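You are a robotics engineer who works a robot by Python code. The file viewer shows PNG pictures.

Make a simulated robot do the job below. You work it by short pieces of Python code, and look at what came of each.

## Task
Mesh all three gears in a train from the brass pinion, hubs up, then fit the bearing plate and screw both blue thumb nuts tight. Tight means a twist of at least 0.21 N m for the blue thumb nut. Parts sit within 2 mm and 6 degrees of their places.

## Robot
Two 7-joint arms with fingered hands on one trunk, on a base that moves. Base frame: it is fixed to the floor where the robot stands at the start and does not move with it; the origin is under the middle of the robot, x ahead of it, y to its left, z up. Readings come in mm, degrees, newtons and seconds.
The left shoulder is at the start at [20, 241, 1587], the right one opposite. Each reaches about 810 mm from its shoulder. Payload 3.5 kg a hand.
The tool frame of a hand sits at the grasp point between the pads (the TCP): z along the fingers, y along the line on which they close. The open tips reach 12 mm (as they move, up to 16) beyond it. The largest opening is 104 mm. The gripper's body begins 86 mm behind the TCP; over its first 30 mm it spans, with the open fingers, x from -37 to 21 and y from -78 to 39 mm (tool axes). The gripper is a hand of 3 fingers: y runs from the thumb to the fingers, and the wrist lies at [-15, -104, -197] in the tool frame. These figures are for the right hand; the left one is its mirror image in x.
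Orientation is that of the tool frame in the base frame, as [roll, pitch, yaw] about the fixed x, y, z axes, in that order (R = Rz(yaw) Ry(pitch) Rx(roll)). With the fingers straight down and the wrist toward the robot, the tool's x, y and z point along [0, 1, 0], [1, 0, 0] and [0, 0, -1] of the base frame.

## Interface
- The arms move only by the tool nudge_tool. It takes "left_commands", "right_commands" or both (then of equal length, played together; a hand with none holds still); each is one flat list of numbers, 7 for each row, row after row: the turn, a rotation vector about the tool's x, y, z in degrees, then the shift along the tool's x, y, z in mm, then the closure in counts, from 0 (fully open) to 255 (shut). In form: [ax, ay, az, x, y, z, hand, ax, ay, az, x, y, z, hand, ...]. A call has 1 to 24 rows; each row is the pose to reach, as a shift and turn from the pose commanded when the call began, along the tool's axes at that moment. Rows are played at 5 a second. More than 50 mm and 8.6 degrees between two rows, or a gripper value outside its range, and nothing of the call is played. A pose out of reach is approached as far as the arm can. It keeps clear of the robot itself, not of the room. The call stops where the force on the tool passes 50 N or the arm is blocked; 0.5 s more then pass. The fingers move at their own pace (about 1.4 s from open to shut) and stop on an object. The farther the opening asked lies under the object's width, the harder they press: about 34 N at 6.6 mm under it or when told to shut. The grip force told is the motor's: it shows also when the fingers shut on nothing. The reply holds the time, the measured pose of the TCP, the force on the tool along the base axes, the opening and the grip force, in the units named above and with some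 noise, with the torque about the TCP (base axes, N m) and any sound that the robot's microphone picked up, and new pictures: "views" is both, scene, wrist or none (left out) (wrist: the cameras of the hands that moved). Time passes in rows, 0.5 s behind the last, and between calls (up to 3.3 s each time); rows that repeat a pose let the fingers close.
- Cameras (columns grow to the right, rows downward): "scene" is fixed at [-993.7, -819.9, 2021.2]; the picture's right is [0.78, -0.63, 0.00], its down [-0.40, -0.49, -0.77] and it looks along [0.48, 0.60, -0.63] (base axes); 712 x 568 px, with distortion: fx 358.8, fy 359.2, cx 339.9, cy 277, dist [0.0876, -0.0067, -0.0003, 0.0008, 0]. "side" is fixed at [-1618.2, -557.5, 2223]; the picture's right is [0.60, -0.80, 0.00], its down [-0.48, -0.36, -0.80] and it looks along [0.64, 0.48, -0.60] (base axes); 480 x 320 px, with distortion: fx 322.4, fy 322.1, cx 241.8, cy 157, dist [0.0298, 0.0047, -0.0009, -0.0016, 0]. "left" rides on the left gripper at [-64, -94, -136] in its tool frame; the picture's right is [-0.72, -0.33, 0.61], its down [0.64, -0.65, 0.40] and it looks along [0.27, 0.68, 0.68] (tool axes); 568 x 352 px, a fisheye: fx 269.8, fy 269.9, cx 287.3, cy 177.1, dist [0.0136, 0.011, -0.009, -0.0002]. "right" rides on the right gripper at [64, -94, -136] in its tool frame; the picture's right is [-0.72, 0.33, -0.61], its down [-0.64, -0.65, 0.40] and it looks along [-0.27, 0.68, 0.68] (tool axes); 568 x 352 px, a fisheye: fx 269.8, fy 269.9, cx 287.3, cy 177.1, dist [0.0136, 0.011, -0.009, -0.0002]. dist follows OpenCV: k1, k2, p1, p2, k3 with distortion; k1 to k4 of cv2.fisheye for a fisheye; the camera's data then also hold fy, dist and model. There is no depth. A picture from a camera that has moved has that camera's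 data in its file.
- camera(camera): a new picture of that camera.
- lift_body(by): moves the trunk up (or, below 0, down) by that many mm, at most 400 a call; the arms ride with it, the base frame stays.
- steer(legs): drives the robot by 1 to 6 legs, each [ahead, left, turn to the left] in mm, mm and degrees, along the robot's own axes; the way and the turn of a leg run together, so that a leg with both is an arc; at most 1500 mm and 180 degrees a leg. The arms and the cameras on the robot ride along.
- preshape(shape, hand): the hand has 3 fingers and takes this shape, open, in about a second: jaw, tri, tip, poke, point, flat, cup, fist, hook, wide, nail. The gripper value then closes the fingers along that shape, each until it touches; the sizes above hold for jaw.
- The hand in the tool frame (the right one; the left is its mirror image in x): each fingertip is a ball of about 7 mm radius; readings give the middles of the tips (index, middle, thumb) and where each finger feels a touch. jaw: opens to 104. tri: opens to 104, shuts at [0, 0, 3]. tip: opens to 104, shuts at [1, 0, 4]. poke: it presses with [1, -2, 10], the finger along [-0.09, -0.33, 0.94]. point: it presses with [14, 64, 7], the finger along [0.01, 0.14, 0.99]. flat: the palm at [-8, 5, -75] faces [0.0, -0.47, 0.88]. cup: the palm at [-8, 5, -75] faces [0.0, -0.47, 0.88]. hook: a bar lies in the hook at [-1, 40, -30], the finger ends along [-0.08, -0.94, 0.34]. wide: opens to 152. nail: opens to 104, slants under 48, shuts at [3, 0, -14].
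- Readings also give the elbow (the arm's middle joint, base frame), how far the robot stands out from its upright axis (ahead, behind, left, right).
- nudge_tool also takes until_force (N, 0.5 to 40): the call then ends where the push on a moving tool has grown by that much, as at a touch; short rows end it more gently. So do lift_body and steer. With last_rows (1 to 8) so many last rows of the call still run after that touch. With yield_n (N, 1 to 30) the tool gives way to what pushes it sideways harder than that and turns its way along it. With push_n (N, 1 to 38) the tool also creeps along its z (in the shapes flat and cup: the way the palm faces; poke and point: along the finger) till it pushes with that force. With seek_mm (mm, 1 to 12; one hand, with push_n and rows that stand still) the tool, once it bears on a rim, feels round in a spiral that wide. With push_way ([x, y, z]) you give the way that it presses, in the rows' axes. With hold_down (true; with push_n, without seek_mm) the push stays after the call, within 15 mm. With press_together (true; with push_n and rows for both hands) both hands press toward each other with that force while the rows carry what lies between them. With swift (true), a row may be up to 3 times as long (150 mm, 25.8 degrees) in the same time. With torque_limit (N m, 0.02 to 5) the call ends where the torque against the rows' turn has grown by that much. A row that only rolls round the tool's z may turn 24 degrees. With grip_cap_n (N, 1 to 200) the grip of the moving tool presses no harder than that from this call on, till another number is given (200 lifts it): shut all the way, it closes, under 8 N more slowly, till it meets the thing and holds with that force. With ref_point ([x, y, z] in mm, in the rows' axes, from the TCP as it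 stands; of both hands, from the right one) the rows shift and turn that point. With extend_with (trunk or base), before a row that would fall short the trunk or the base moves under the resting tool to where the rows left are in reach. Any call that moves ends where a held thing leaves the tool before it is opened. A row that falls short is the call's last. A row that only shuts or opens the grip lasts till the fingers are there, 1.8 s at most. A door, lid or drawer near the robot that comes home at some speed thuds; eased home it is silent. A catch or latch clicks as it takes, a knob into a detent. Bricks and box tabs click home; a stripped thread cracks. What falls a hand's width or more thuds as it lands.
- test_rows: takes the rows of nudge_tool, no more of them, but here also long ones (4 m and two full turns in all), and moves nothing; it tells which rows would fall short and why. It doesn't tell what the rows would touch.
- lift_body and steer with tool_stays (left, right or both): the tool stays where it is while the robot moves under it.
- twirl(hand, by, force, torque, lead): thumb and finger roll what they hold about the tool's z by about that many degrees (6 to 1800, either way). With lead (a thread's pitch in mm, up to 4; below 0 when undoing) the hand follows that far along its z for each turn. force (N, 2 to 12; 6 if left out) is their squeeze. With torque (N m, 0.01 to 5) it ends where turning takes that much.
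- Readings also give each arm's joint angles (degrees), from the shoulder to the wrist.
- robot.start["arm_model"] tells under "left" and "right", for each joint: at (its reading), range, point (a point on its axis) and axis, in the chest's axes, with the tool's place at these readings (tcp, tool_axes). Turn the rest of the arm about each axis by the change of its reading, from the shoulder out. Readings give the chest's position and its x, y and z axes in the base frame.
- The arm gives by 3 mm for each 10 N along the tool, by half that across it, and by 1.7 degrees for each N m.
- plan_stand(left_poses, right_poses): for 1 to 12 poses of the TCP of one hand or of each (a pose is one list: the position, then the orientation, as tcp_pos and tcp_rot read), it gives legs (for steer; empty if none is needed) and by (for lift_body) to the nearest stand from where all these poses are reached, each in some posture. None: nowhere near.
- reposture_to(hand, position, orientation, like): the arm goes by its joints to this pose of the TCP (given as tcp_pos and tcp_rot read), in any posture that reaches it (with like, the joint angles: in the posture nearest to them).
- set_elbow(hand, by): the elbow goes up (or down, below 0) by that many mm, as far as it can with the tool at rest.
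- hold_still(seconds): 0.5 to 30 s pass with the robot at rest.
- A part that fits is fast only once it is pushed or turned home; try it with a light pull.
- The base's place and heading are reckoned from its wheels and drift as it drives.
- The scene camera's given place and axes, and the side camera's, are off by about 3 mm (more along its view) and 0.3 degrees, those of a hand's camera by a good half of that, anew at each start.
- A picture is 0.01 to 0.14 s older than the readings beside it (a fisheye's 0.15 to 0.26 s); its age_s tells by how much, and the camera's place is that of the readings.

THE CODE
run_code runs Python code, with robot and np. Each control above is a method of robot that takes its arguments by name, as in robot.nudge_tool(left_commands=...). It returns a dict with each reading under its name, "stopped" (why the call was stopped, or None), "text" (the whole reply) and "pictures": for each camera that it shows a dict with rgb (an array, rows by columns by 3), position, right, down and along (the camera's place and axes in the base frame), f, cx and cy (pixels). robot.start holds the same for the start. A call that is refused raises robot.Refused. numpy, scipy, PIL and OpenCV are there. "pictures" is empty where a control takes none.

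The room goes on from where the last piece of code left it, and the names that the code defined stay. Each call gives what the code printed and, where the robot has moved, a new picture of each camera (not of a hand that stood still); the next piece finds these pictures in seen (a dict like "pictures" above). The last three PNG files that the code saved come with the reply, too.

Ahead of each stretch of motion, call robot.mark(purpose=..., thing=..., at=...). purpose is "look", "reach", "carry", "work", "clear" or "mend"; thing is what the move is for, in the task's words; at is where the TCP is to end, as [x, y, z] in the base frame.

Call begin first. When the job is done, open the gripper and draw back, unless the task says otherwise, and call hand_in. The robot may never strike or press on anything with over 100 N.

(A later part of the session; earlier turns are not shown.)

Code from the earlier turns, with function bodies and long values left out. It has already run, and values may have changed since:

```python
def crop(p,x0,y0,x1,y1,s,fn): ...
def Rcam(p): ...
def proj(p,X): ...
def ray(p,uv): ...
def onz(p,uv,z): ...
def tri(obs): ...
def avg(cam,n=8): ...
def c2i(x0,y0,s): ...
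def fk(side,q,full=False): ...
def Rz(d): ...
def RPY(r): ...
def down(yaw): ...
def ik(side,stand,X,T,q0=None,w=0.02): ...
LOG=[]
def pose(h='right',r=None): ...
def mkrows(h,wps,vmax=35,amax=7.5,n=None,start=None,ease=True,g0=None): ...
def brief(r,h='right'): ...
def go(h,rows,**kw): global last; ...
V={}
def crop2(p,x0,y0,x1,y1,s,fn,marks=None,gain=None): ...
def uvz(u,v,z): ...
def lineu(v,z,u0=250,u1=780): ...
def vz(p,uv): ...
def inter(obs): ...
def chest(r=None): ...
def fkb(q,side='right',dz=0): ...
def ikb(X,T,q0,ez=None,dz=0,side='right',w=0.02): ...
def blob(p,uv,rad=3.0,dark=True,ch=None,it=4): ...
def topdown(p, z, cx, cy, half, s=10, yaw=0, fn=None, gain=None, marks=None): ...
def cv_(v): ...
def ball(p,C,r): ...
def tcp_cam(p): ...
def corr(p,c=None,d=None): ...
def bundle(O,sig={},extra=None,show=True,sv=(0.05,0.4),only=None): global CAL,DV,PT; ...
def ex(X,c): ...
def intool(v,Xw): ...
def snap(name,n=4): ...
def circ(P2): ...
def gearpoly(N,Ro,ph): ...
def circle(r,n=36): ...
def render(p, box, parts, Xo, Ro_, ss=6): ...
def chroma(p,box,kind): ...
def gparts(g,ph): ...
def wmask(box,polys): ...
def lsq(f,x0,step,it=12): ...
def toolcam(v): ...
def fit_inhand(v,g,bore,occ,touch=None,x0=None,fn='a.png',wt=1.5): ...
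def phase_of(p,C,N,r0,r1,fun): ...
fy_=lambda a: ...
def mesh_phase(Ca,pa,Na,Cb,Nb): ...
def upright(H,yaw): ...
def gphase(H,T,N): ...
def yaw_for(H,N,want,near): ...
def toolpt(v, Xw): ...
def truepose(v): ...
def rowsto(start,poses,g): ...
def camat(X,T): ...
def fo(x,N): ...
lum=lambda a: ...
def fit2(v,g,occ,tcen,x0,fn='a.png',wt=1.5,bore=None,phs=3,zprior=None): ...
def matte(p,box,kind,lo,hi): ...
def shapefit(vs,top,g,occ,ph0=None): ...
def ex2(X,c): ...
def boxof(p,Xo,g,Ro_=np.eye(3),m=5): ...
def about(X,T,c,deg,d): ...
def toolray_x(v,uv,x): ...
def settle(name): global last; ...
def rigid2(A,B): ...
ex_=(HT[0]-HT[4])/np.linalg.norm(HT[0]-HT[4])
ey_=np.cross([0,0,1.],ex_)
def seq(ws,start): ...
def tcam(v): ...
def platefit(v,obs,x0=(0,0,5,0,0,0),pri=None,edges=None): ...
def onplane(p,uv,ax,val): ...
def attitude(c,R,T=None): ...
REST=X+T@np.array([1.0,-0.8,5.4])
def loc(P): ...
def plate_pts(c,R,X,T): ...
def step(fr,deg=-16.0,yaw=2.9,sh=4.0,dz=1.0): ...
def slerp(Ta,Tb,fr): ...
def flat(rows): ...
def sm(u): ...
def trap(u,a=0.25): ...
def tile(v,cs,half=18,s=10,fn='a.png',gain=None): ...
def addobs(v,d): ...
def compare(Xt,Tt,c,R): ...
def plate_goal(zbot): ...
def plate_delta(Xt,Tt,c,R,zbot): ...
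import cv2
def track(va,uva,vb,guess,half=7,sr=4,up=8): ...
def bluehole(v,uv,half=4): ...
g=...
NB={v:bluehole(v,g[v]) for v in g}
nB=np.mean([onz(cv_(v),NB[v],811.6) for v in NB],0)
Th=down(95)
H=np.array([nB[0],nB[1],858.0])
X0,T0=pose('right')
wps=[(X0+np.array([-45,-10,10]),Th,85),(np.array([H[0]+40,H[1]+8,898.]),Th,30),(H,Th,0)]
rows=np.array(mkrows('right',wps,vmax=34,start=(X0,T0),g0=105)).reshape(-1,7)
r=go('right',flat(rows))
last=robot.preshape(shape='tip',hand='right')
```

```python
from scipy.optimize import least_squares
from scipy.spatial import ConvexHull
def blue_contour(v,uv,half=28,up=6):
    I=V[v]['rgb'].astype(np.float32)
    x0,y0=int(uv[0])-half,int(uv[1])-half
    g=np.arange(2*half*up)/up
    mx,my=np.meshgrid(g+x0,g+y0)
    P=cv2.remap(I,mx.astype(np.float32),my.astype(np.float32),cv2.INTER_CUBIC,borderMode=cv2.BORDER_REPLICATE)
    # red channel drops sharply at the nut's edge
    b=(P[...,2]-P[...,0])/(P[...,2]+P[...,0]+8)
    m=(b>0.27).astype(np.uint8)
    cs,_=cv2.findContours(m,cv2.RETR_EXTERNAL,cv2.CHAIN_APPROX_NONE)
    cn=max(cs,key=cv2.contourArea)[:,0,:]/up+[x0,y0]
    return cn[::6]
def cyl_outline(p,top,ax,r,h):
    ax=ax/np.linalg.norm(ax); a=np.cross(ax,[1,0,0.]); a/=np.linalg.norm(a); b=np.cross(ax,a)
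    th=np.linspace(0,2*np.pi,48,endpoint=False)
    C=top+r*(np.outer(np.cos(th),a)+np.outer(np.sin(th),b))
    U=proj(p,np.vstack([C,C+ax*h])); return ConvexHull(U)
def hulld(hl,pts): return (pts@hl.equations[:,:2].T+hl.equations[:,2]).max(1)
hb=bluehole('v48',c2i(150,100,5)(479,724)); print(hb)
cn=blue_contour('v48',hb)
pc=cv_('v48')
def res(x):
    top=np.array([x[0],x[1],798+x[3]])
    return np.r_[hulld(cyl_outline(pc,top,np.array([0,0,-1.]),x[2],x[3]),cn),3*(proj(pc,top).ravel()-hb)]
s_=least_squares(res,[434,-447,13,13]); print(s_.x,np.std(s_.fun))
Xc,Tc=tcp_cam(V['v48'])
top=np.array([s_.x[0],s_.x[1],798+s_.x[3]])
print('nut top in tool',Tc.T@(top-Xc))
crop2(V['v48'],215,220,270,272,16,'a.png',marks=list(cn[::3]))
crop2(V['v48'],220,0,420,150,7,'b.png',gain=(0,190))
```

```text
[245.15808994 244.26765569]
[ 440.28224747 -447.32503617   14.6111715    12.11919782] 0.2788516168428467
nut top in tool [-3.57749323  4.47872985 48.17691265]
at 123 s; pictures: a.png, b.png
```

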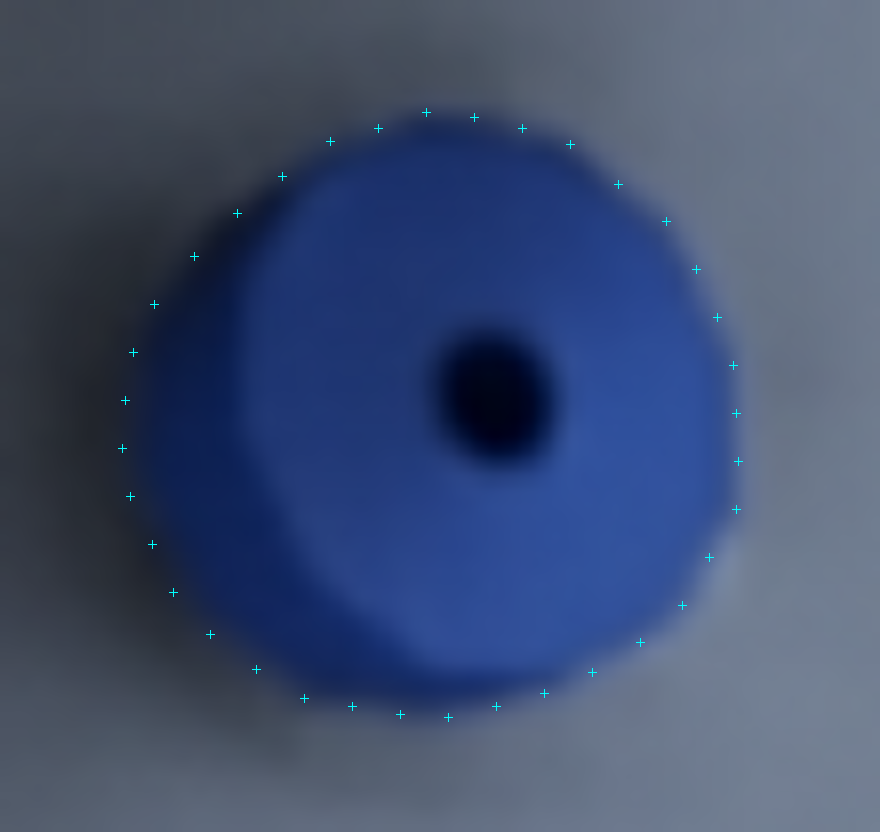

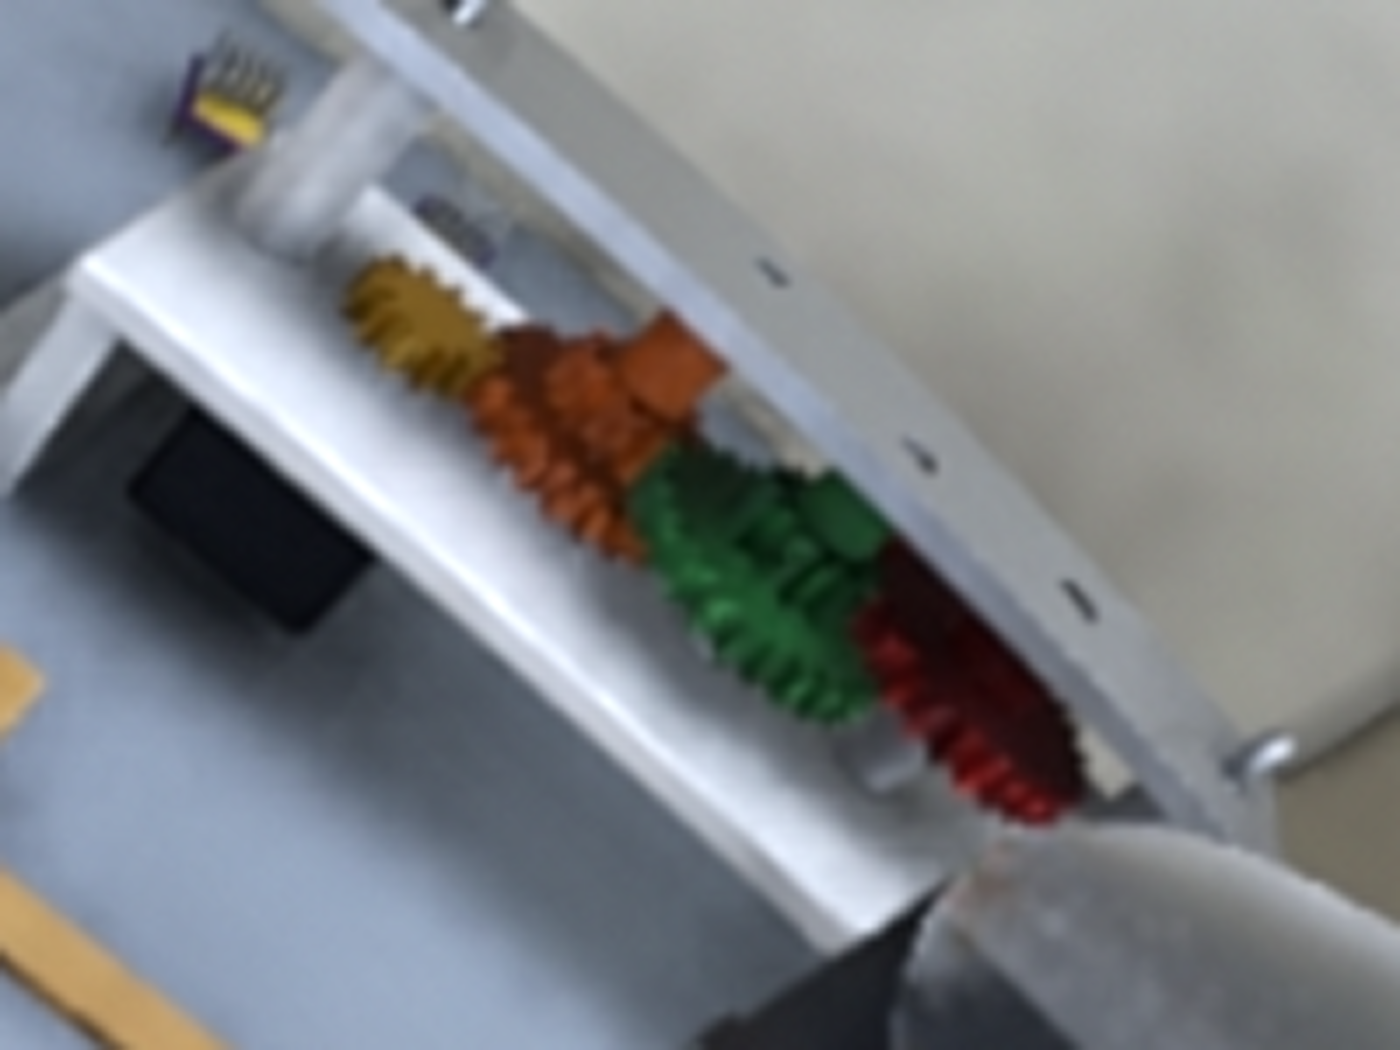

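```python
pc=cv_('v48')
crop2(V['v48'],175,85,235,145,14,'a.png',marks=[proj(pc,REST+ex_*a+ey_*b+[0,0,z_]) for a in (66.3,76.5) for b in (-33,33) for z_ in (0,-15.1)])
ks=['pin','drv','p2','s1','s2','s3','p1','cFR','cBL']
crop2(V['v48'],220,0,420,150,7,'b.png',gain=(0,190),marks=[proj(pc,PT[k]+([0,0,2.3] if k in('p1','p2') else [0,0,3.2] if k[0]=='s' else 0)) for k in ks])
print({k:np.round(proj(pc,PT[k]).ravel(),1).tolist() for k in ks})
```

```text
{'pin': [280.1, 46.6], 'drv': [252.0, 17.1], 'p2': [402.2, 106.9], 's1': [327.3, 40.9], 's2': [348.5, 67.1], 's3': [371.5, 87.9], 'p1': [290.8, -5.7], 'cFR': [367.0, 159.9], 'cBL': [260.6, 18.0]}
at 123 s; pictures: a.png, b.png
```

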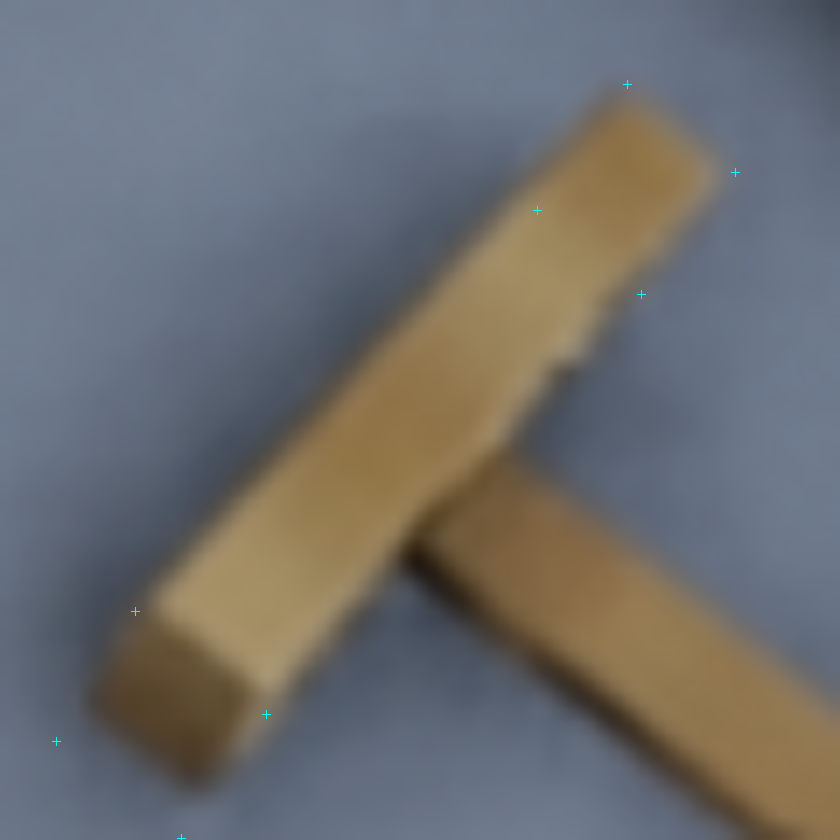

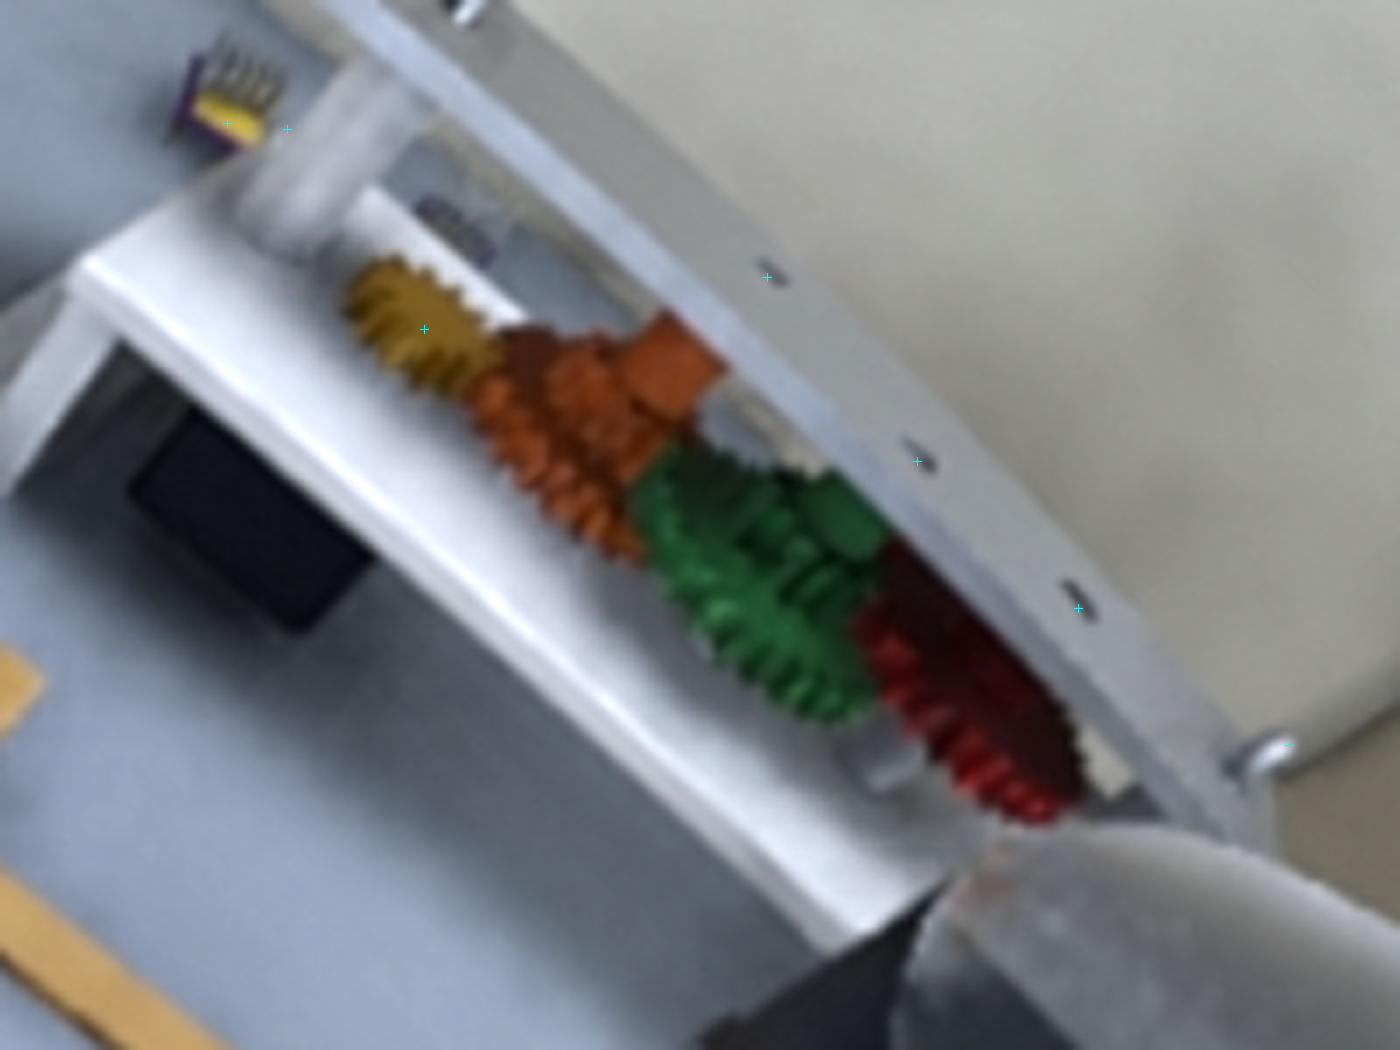

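```python
ZT=801.0
def res(x):
    top=np.array([x[0],x[1],ZT+x[3]])
    return np.r_[hulld(cyl_outline(pc,top,np.array([0,0,-1.]),x[2],x[3]),cn)-0.5,3*(proj(pc,top).ravel()-hb)]
s_=least_squares(res,[434,-447,13,13]); print(s_.x,np.std(s_.fun))
top=np.array([s_.x[0],s_.x[1],ZT+s_.x[3]]); NR,NH=s_.x[2:]
tn=Tc.T@(top-Xc); print(tn)
d=tn-np.array([0.2,-0.5,0.8])
X0,T0=pose('right')
rows=[[0,0,0,d[0]*a,d[1]*a,d[2]*b,g] for a,b,g in [(0.3,0.08,36),(0.7,0.28,72),(1,0.52,108),(1,0.75,140),(1,0.91,146),(1,0.98,146),(1,1,146)]]
robot.mark(purpose='reach',thing='blue thumb nut',at=[float(v) for v in X0+T0@d])
r=go('right',flat(rows))
snap('v49')
crop2(V['v49'],210,160,350,310,8,'a.png')
```

```text
[ 438.75830006 -446.46900528   13.99066497   11.75654633] 0.2742782281988266
[-2.58860569  3.04341787 45.53630805]
stopped: None | t 124.5
  tcp_pos [439.1, -447.7, 814.1];  tcp_rot [179.9, -0.2, 95.0];  contact_force [0.0, -0.4, 0.2];  moment [0.0, 0.01, 0.01];  opening 43.7;  finger_force 0.0;  fingertips [[0.9, 28.9, 4.2], [-9.4, -4.3, -46.7], [0.0, -29.9, 3.5]];  joint angles [-45.1, 4.2, 49.7, 108.6, 59.5, -45.2, -35.7];  elbow [96.7, -364.9, 1091.9];
  > right joints allow a turn about the tool's z of: [20.0, -220.0]
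v49 tcp by camera [ 438.8 -447.2  813.1] [ 1.7983e+02 -1.0000e-01  9.4870e+01]
at 124 s; pictures: scene, right, side, a.png
```

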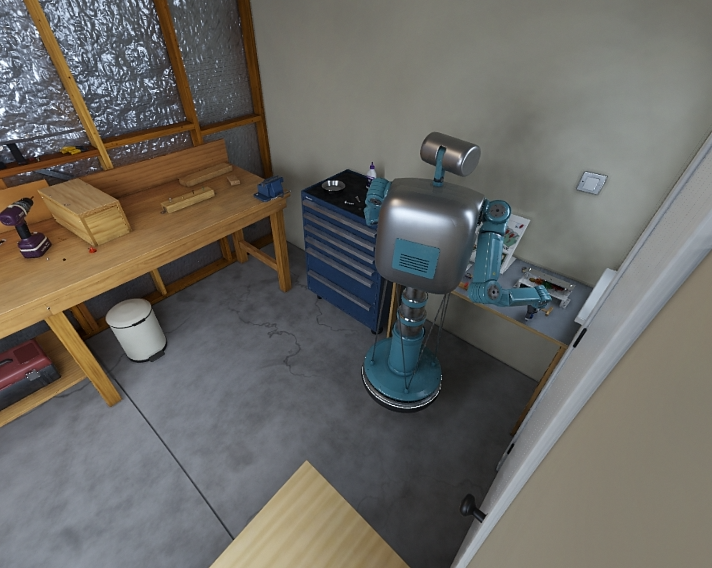

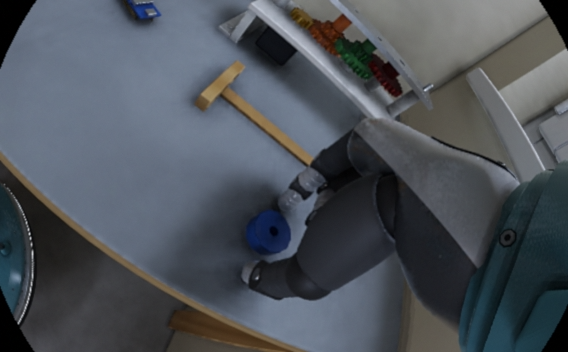

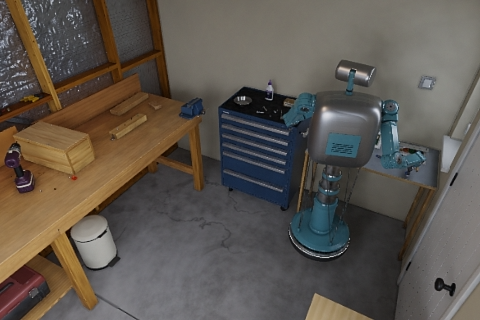

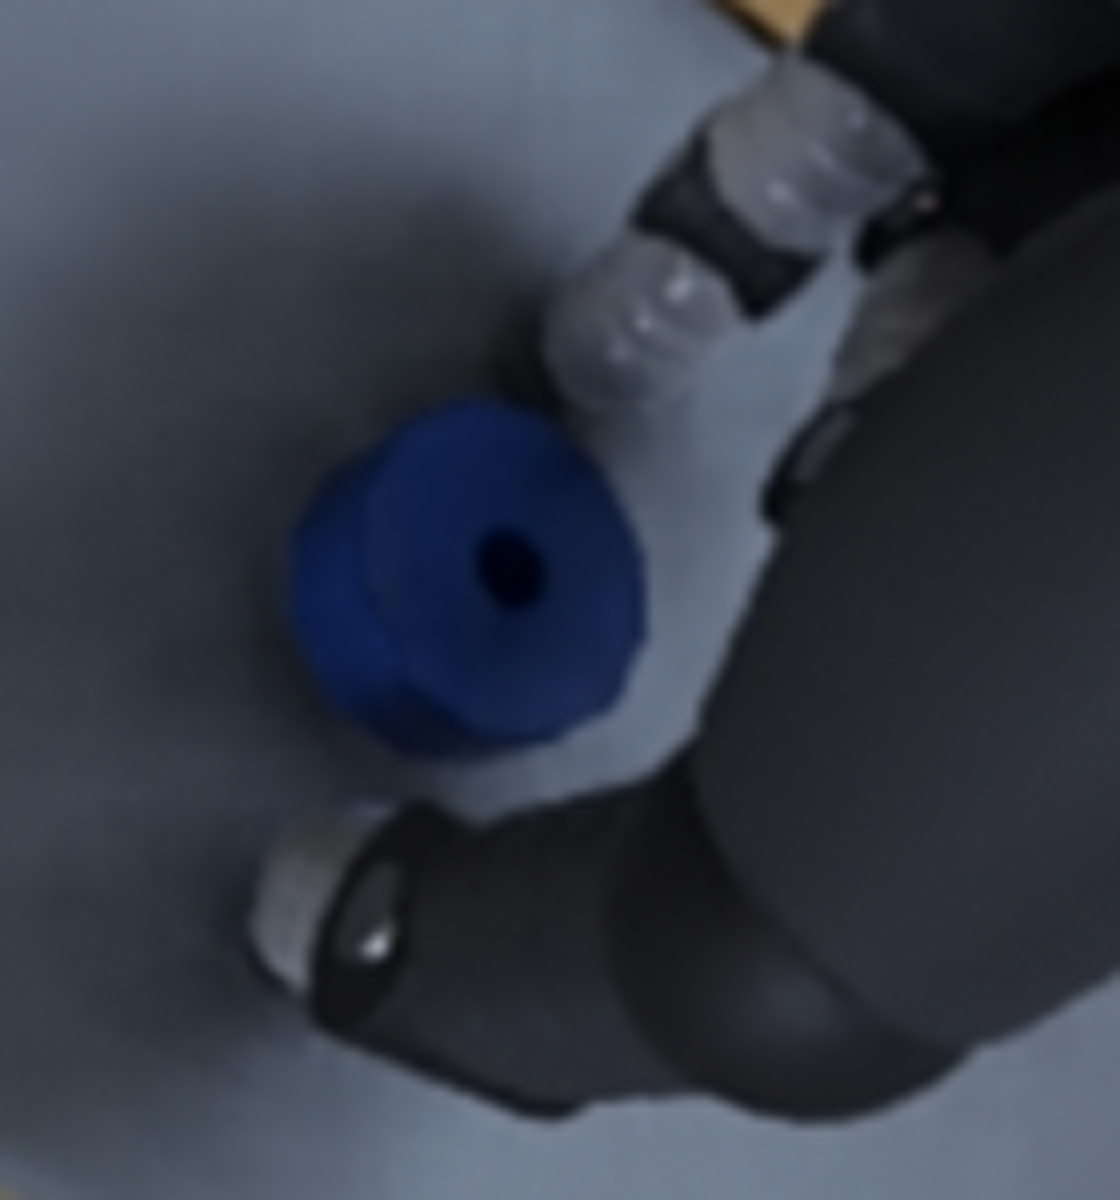

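```python
hb=bluehole('v49',c2i(210,160,8)(510,568),half=5); print(hb)
pt=tcam('v49')
for z_ in (-0.5,0.8,2): print(z_,np.round(onplane(pt,hb,2,z_),2))
tips=np.array(last['right_fingertips'])[[0,2]]
ms=[]
for t_ in tips:
    d=t_-pt['position']; d/=np.linalg.norm(d)
    a=np.cross(d,[0,0,1.]);a/=np.linalg.norm(a);b=np.cross(d,a)
    ms+=[proj(pt,t_+7*(np.cos(q)*a+np.sin(q)*b)) for q in np.linspace(0,2*np.pi,12,endpoint=False)]
top=onplane(pt,hb,2,0.8)
ms+=[proj(pt,top+[14*np.cos(q),14*np.sin(q),z_]) for q in np.linspace(0,2*np.pi,16,endpoint=False) for z_ in (0,12)]
crop2(V['v49'],230,180,320,295,10,'a.png',marks=ms,gain=(0,130))
pc=cv_('v49')
crop2(V['v49'],190,55,250,115,12,'b.png',marks=[proj(pc,REST+ex_*a+ey_*b+[0,0,z_]) for a in (66.3,76.5) for b in (-32,32) for z_ in (0,-12.1)])
crop2(V['v49'],280,0,450,130,8,'c.png',gain=(0,190))
```

```text
[273.39033706 230.99188389]
-0.5 [ 1.29 -1.26 -0.5 ]
0.8 [ 0.7  -0.38  0.8 ]
2 [0.15 0.42 2.  ]
at 124 s; pictures: a.png, b.png, c.png
```

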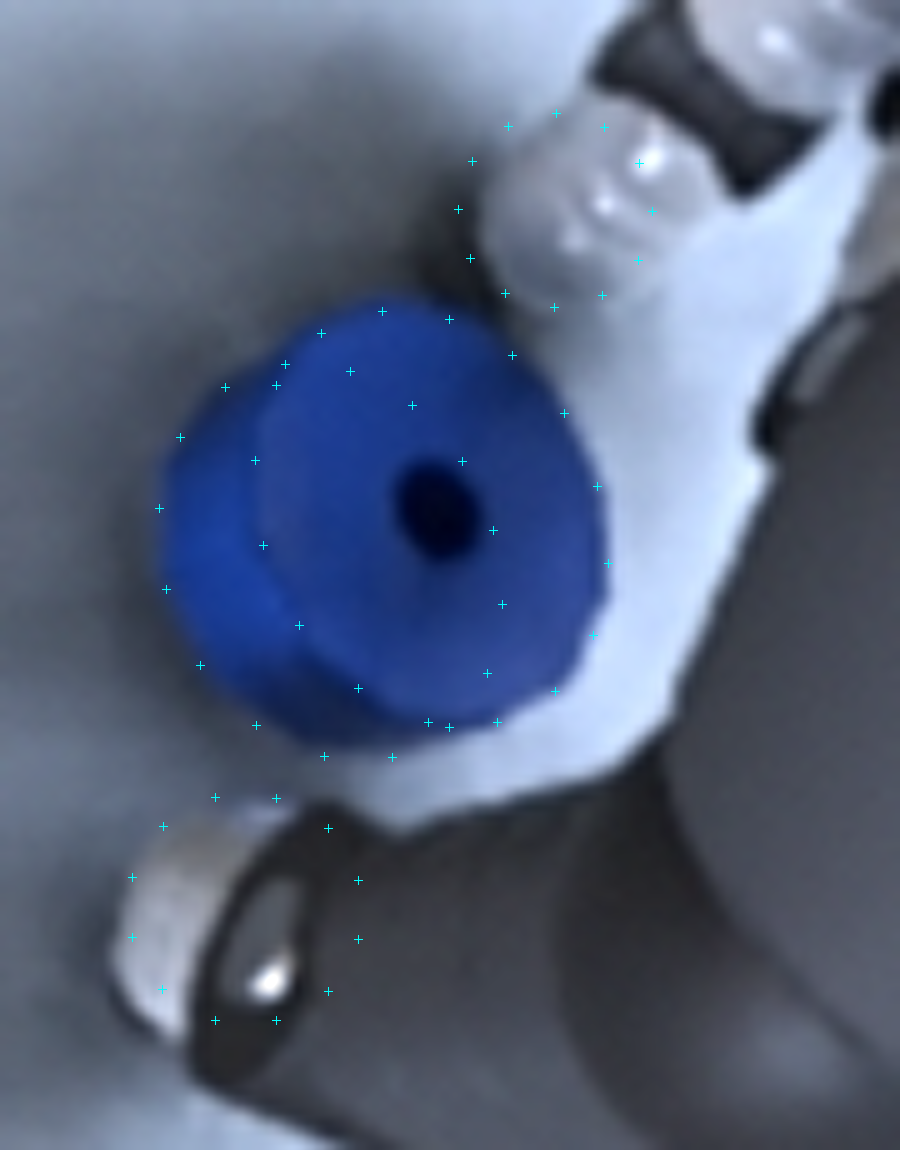

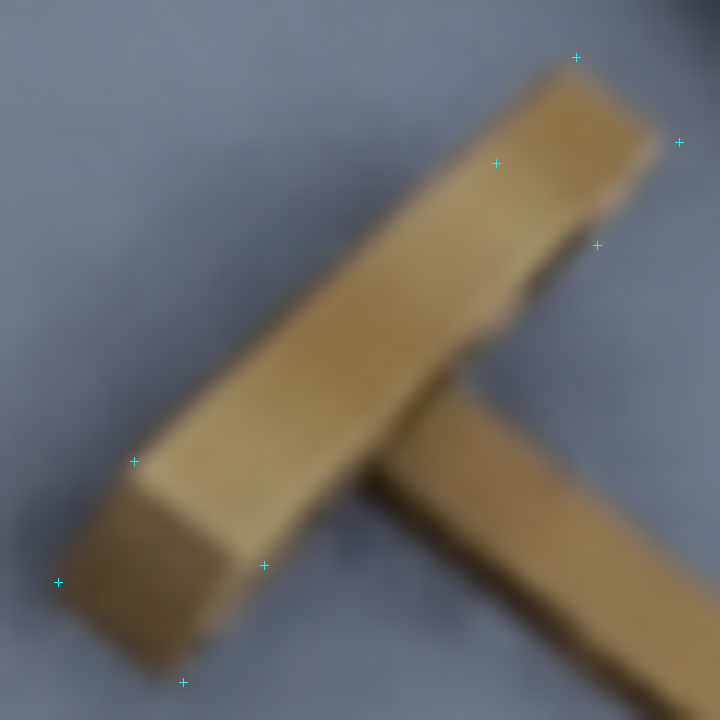

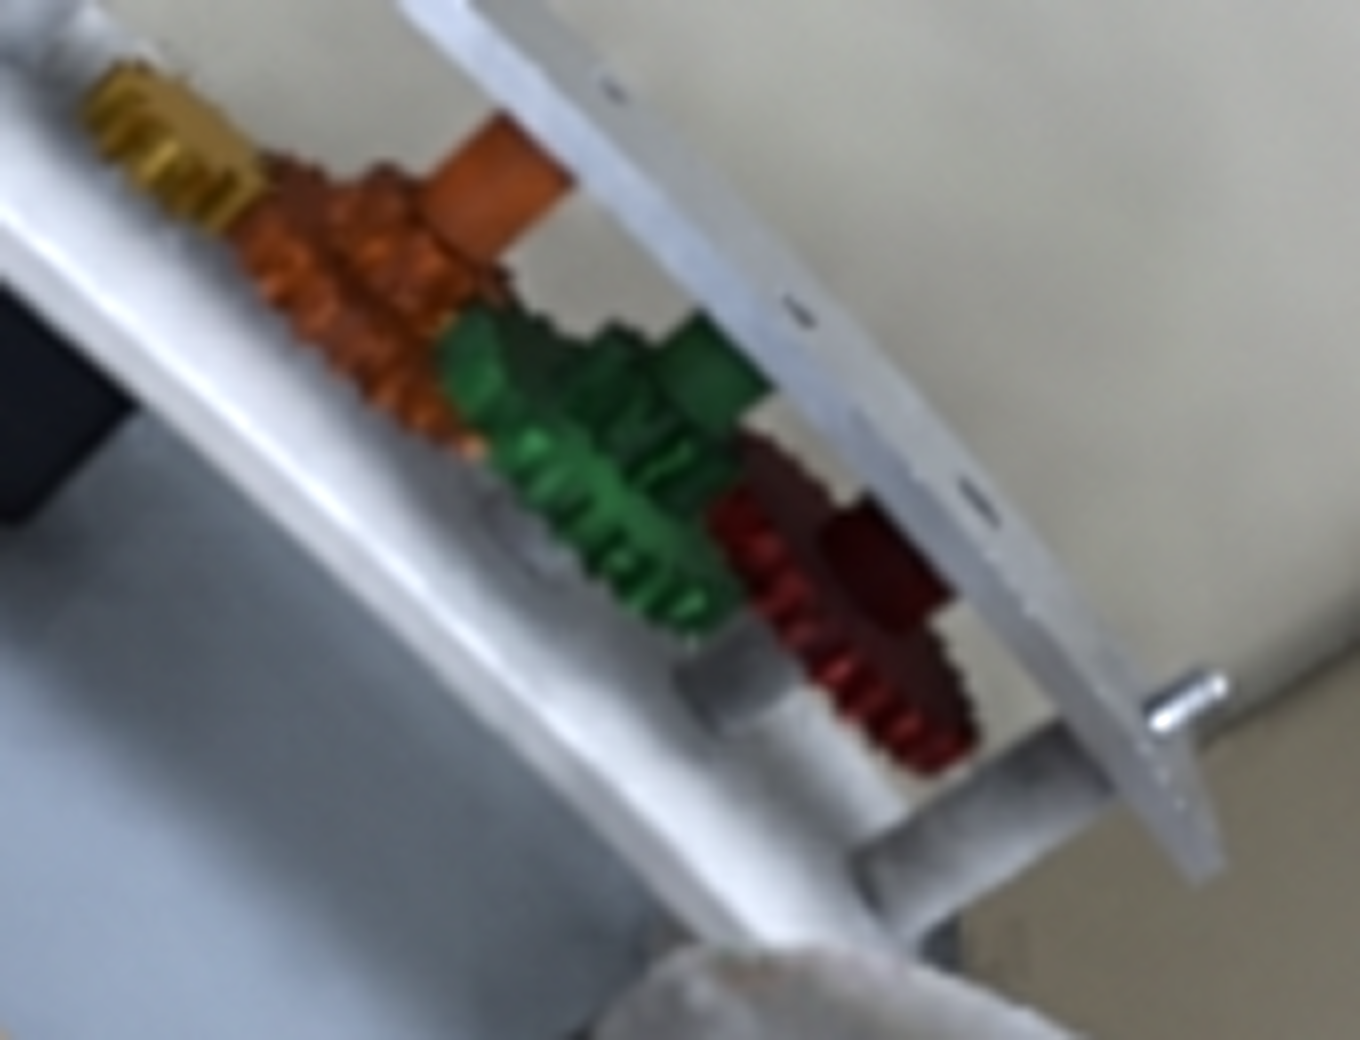

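```python
X0,T0=pose('right')
robot.mark(purpose='reach',thing='blue thumb nut',at=[float(v) for v in X0+T0@np.array([0.6,0,0.6])])
rows=[[0,0,0,0.6,0,0.6,g] for g in (164,180,200,200)]
r=go('right',flat(rows),grip_cap_n=8)
snap('v50')
crop2(V['v50'],210,160,350,310,6,'a.png',gain=(0,150))
```

```text
stopped: None | t 127.0
  tcp_pos [440.9, -446.3, 812.6];  tcp_rot [179.9, -0.2, 95.0];  contact_force [-0.5, 0.0, -0.3];  moment [-0.01, 0.0, 0.02];  opening 23.7;  finger_force 7.9;  fingertips [[0.5, 18.7, 3.5], [-9.1, -4.8, -55.1], [-0.4, -18.5, 3.5]];  joint angles [-44.9, 4.2, 49.6, 108.5, 59.2, -45.1, -35.6];  elbow [90.7, -364.2, 1090.8];
  > left_mean force: [-0.02, -0.06, -0.22]
  > right_mean force: [-0.05, 0.06, 0.08]
  > right_touch: [[0.3, 13.8, 4.3], -, [1.0, -14.3, 3.1]]
  > right joints allow a turn about the tool's z of: [20.0, -220.0]
v50 tcp by camera [ 439.8 -446.6  812.9] [ 1.7984e+02 -1.7000e-01  9.4970e+01]
at 127 s; pictures: scene, right, side, a.png
```

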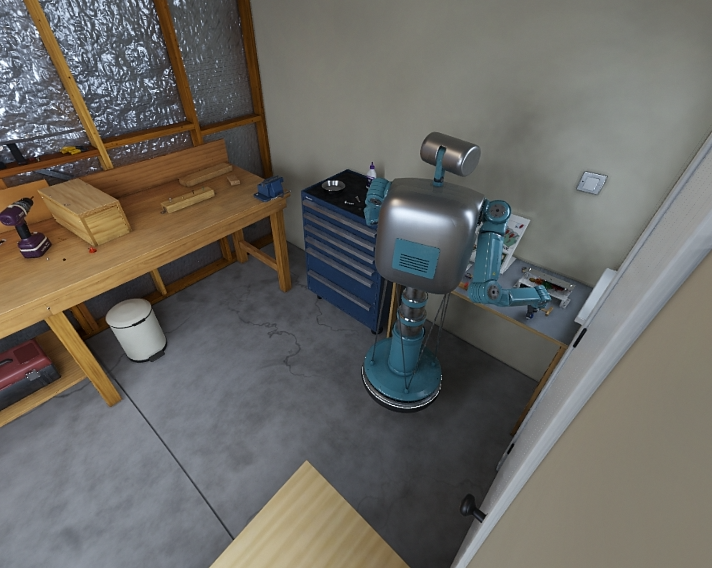

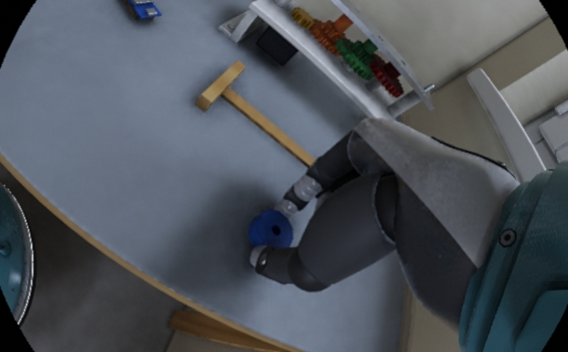

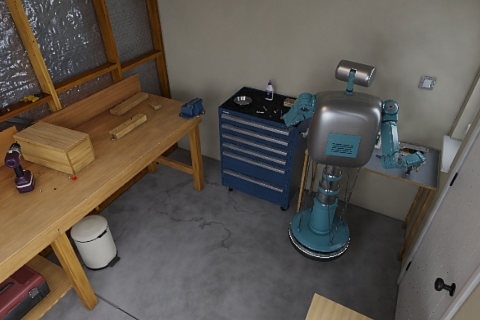

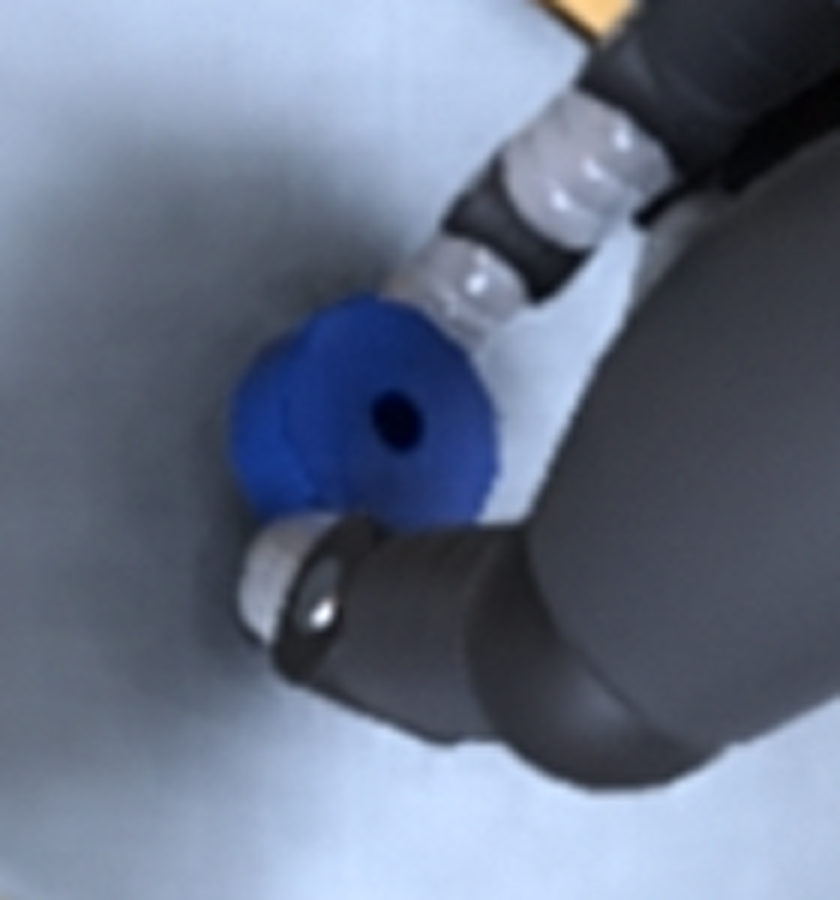

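```python
X0,T0=pose('right')
Th=down(95)
ST2=PT['p2']+[0,0,2.2]; ST1=PT['p1']+[0,0,2.2]
G=ST2+[0,0,12+30]-Th@np.array([3,0,0])
print('stud px',proj(tcam('v50'),np.array([3,0,42.])))
wps=[(X0+np.array([2,0,35]),T0,200),(np.array([500,-460,915.]),Th,200),(np.array([590,-478,956.]),Th,200),(G,Th,200)]
rows=np.array(mkrows('right',wps,vmax=30,start=(X0,T0),g0=200)).reshape(-1,7)
for r_ in rows: print(np.round(X0+T0@r_[3:6]),round(r_[6]))
tr=robot.test_rows(right_commands=flat(rows))['text']; print(tr)
if 'every row is in reach' in tr:
    robot.mark(purpose='carry',thing='blue thumb nut',at=[float(v) for v in G])
    r=go('right',flat(rows))
    settle('v51')
    crop2(V['v51'],130,100,350,310,6,'a.png',gain=(0,190))
```

```text
stud px [[240.3217676  242.29039531]]
[ 441. -446.  826.] 200
[ 443. -446.  849.] 200
[ 454. -449.  873.] 200
[ 474. -454.  895.] 200
[ 497. -459.  913.] 200
[ 519. -464.  928.] 200
[ 544. -469.  943.] 200
[ 571. -474.  953.] 200
[ 597. -480.  956.] 200
[ 624. -485.  956.] 200
[ 644. -490.  955.] 200
[ 652. -492.  954.] 200
every row is in reach
right fingertips at the last pose, as now bent (base frame): [[669.0, -491.0, 951.0], [648.0, -502.0, 1010.0], [632.0, -494.0, 952.0]]
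stopped: None | t 129.9
  tcp_pos [651.8, -492.5, 954.5];  tcp_rot [-179.9, 0.3, 94.9];  contact_force [-0.2, -0.2, 0.7];  moment [0.02, 0.0, 0.02];  opening 23.7;  finger_force 7.4;  fingertips [[1.3, 17.9, 4.8], [-9.2, -2.0, -58.7], [-0.4, -18.5, 3.5]];  joint angles [-28.4, 42.6, 50.8, 96.6, 57.7, -64.1, -10.1];  elbow [273.6, -471.0, 1121.0];
  > right_touch: [[0.1, 13.7, 3.8], -, [0.3, -12.6, 3.3]]
  > right joints allow a turn about the tool's z of: [200.0, -100.0]
stopped: None | t 130.4
  tcp_pos [651.5, -492.6, 954.4];  tcp_rot [-179.9, 0.3, 94.9];  contact_force [0.1, 0.0, -0.6];  moment [0.03, 0.03, -0.01];  opening 24.0;  finger_force 7.2;  fingertips [[1.3, 17.9, 4.8], [-9.2, -2.0, -58.7], [-0.4, -18.5, 3.5]];  joint angles [-28.5, 42.5, 50.8, 96.7, 57.7, -64.1, -10.1];  elbow [276.8, -471.5, 1118.4];
  > left_mean force: [-0.21, -0.12, -0.04]
  > right_mean force: [0.17, 0.06, -0.06]
  > right_touch: [[-0.5, 13.4, 4.7], -, [-0.2, -14.7, 2.9]]
v51 tcp by camera [ 650.4 -491.6  954.4] [-179.85    0.21   94.92]
at 130 s; pictures: scene, right, side, a.png
```

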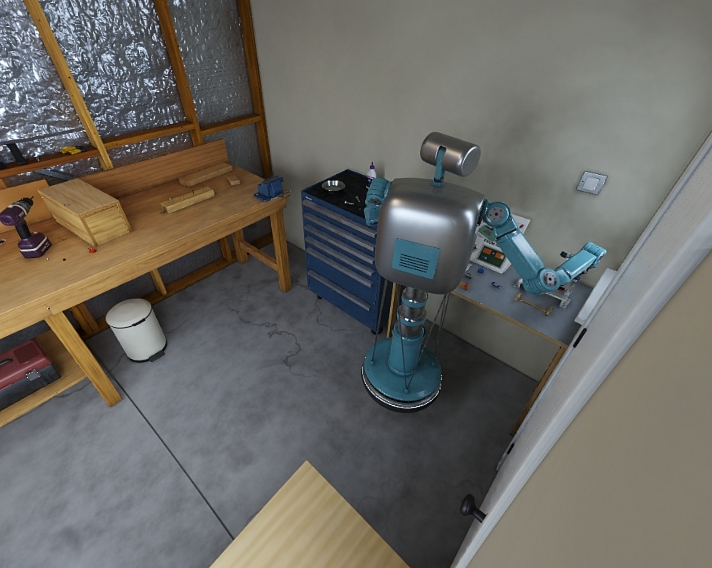

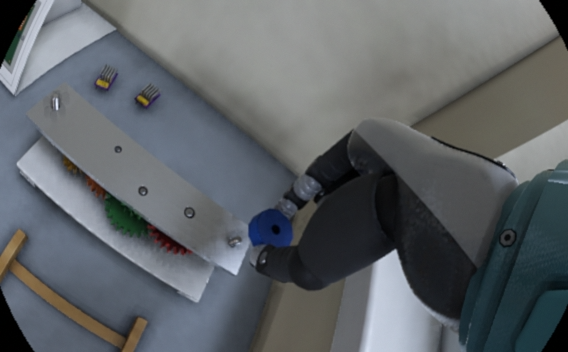

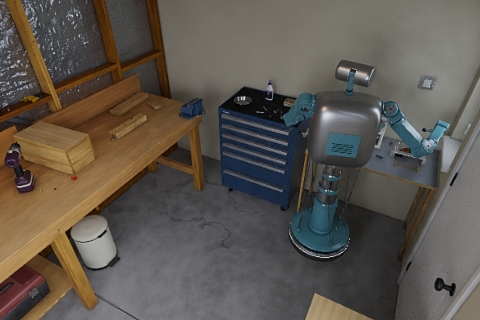

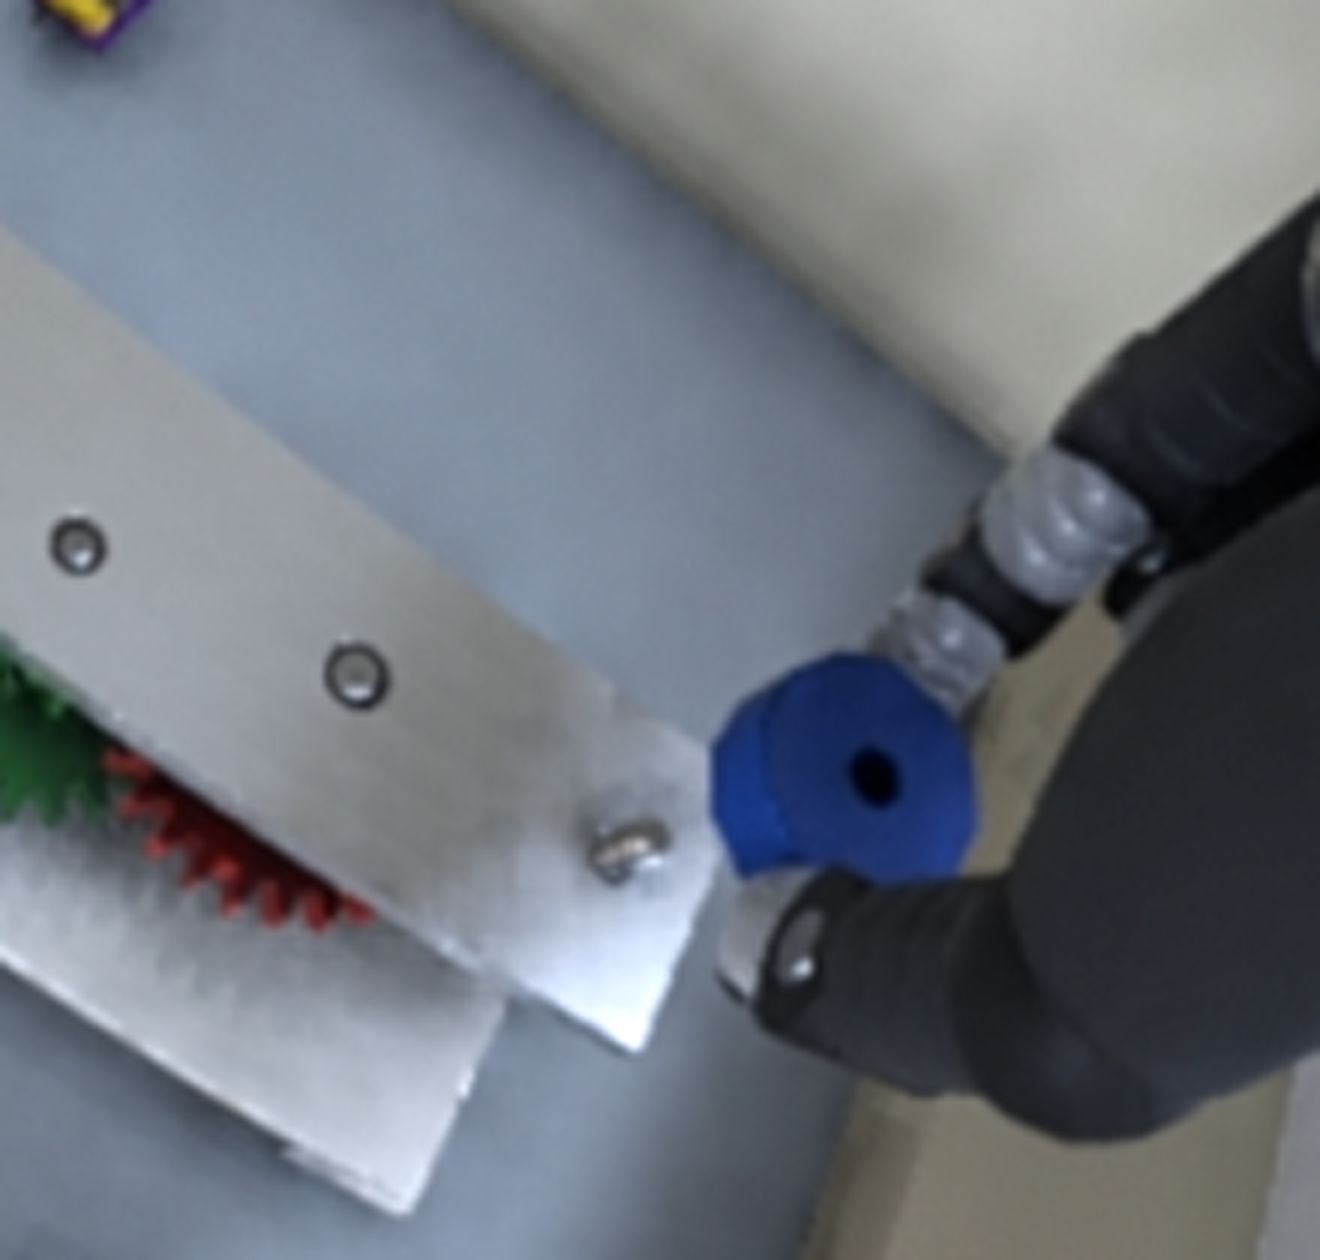

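```python
tile('v51',[(236,241,[]),(189,212,[]),(143,191,[]),(118,149,[]),(55,103,[]),(236,273,[]),(28,114,[]),(63,84,[])],half=12,s=15,gain=(20,220))
crop2(V['v51'],242,200,302,260,15,'b.png',gain=(0,130))
```

```text
0 origin 224 229
1 origin 177 200
2 origin 131 179
3 origin 106 137
4 origin 43 91
5 origin 224 261
6 origin 16 102
7 origin 51 72
at 130 s; pictures: a.png, b.png
```

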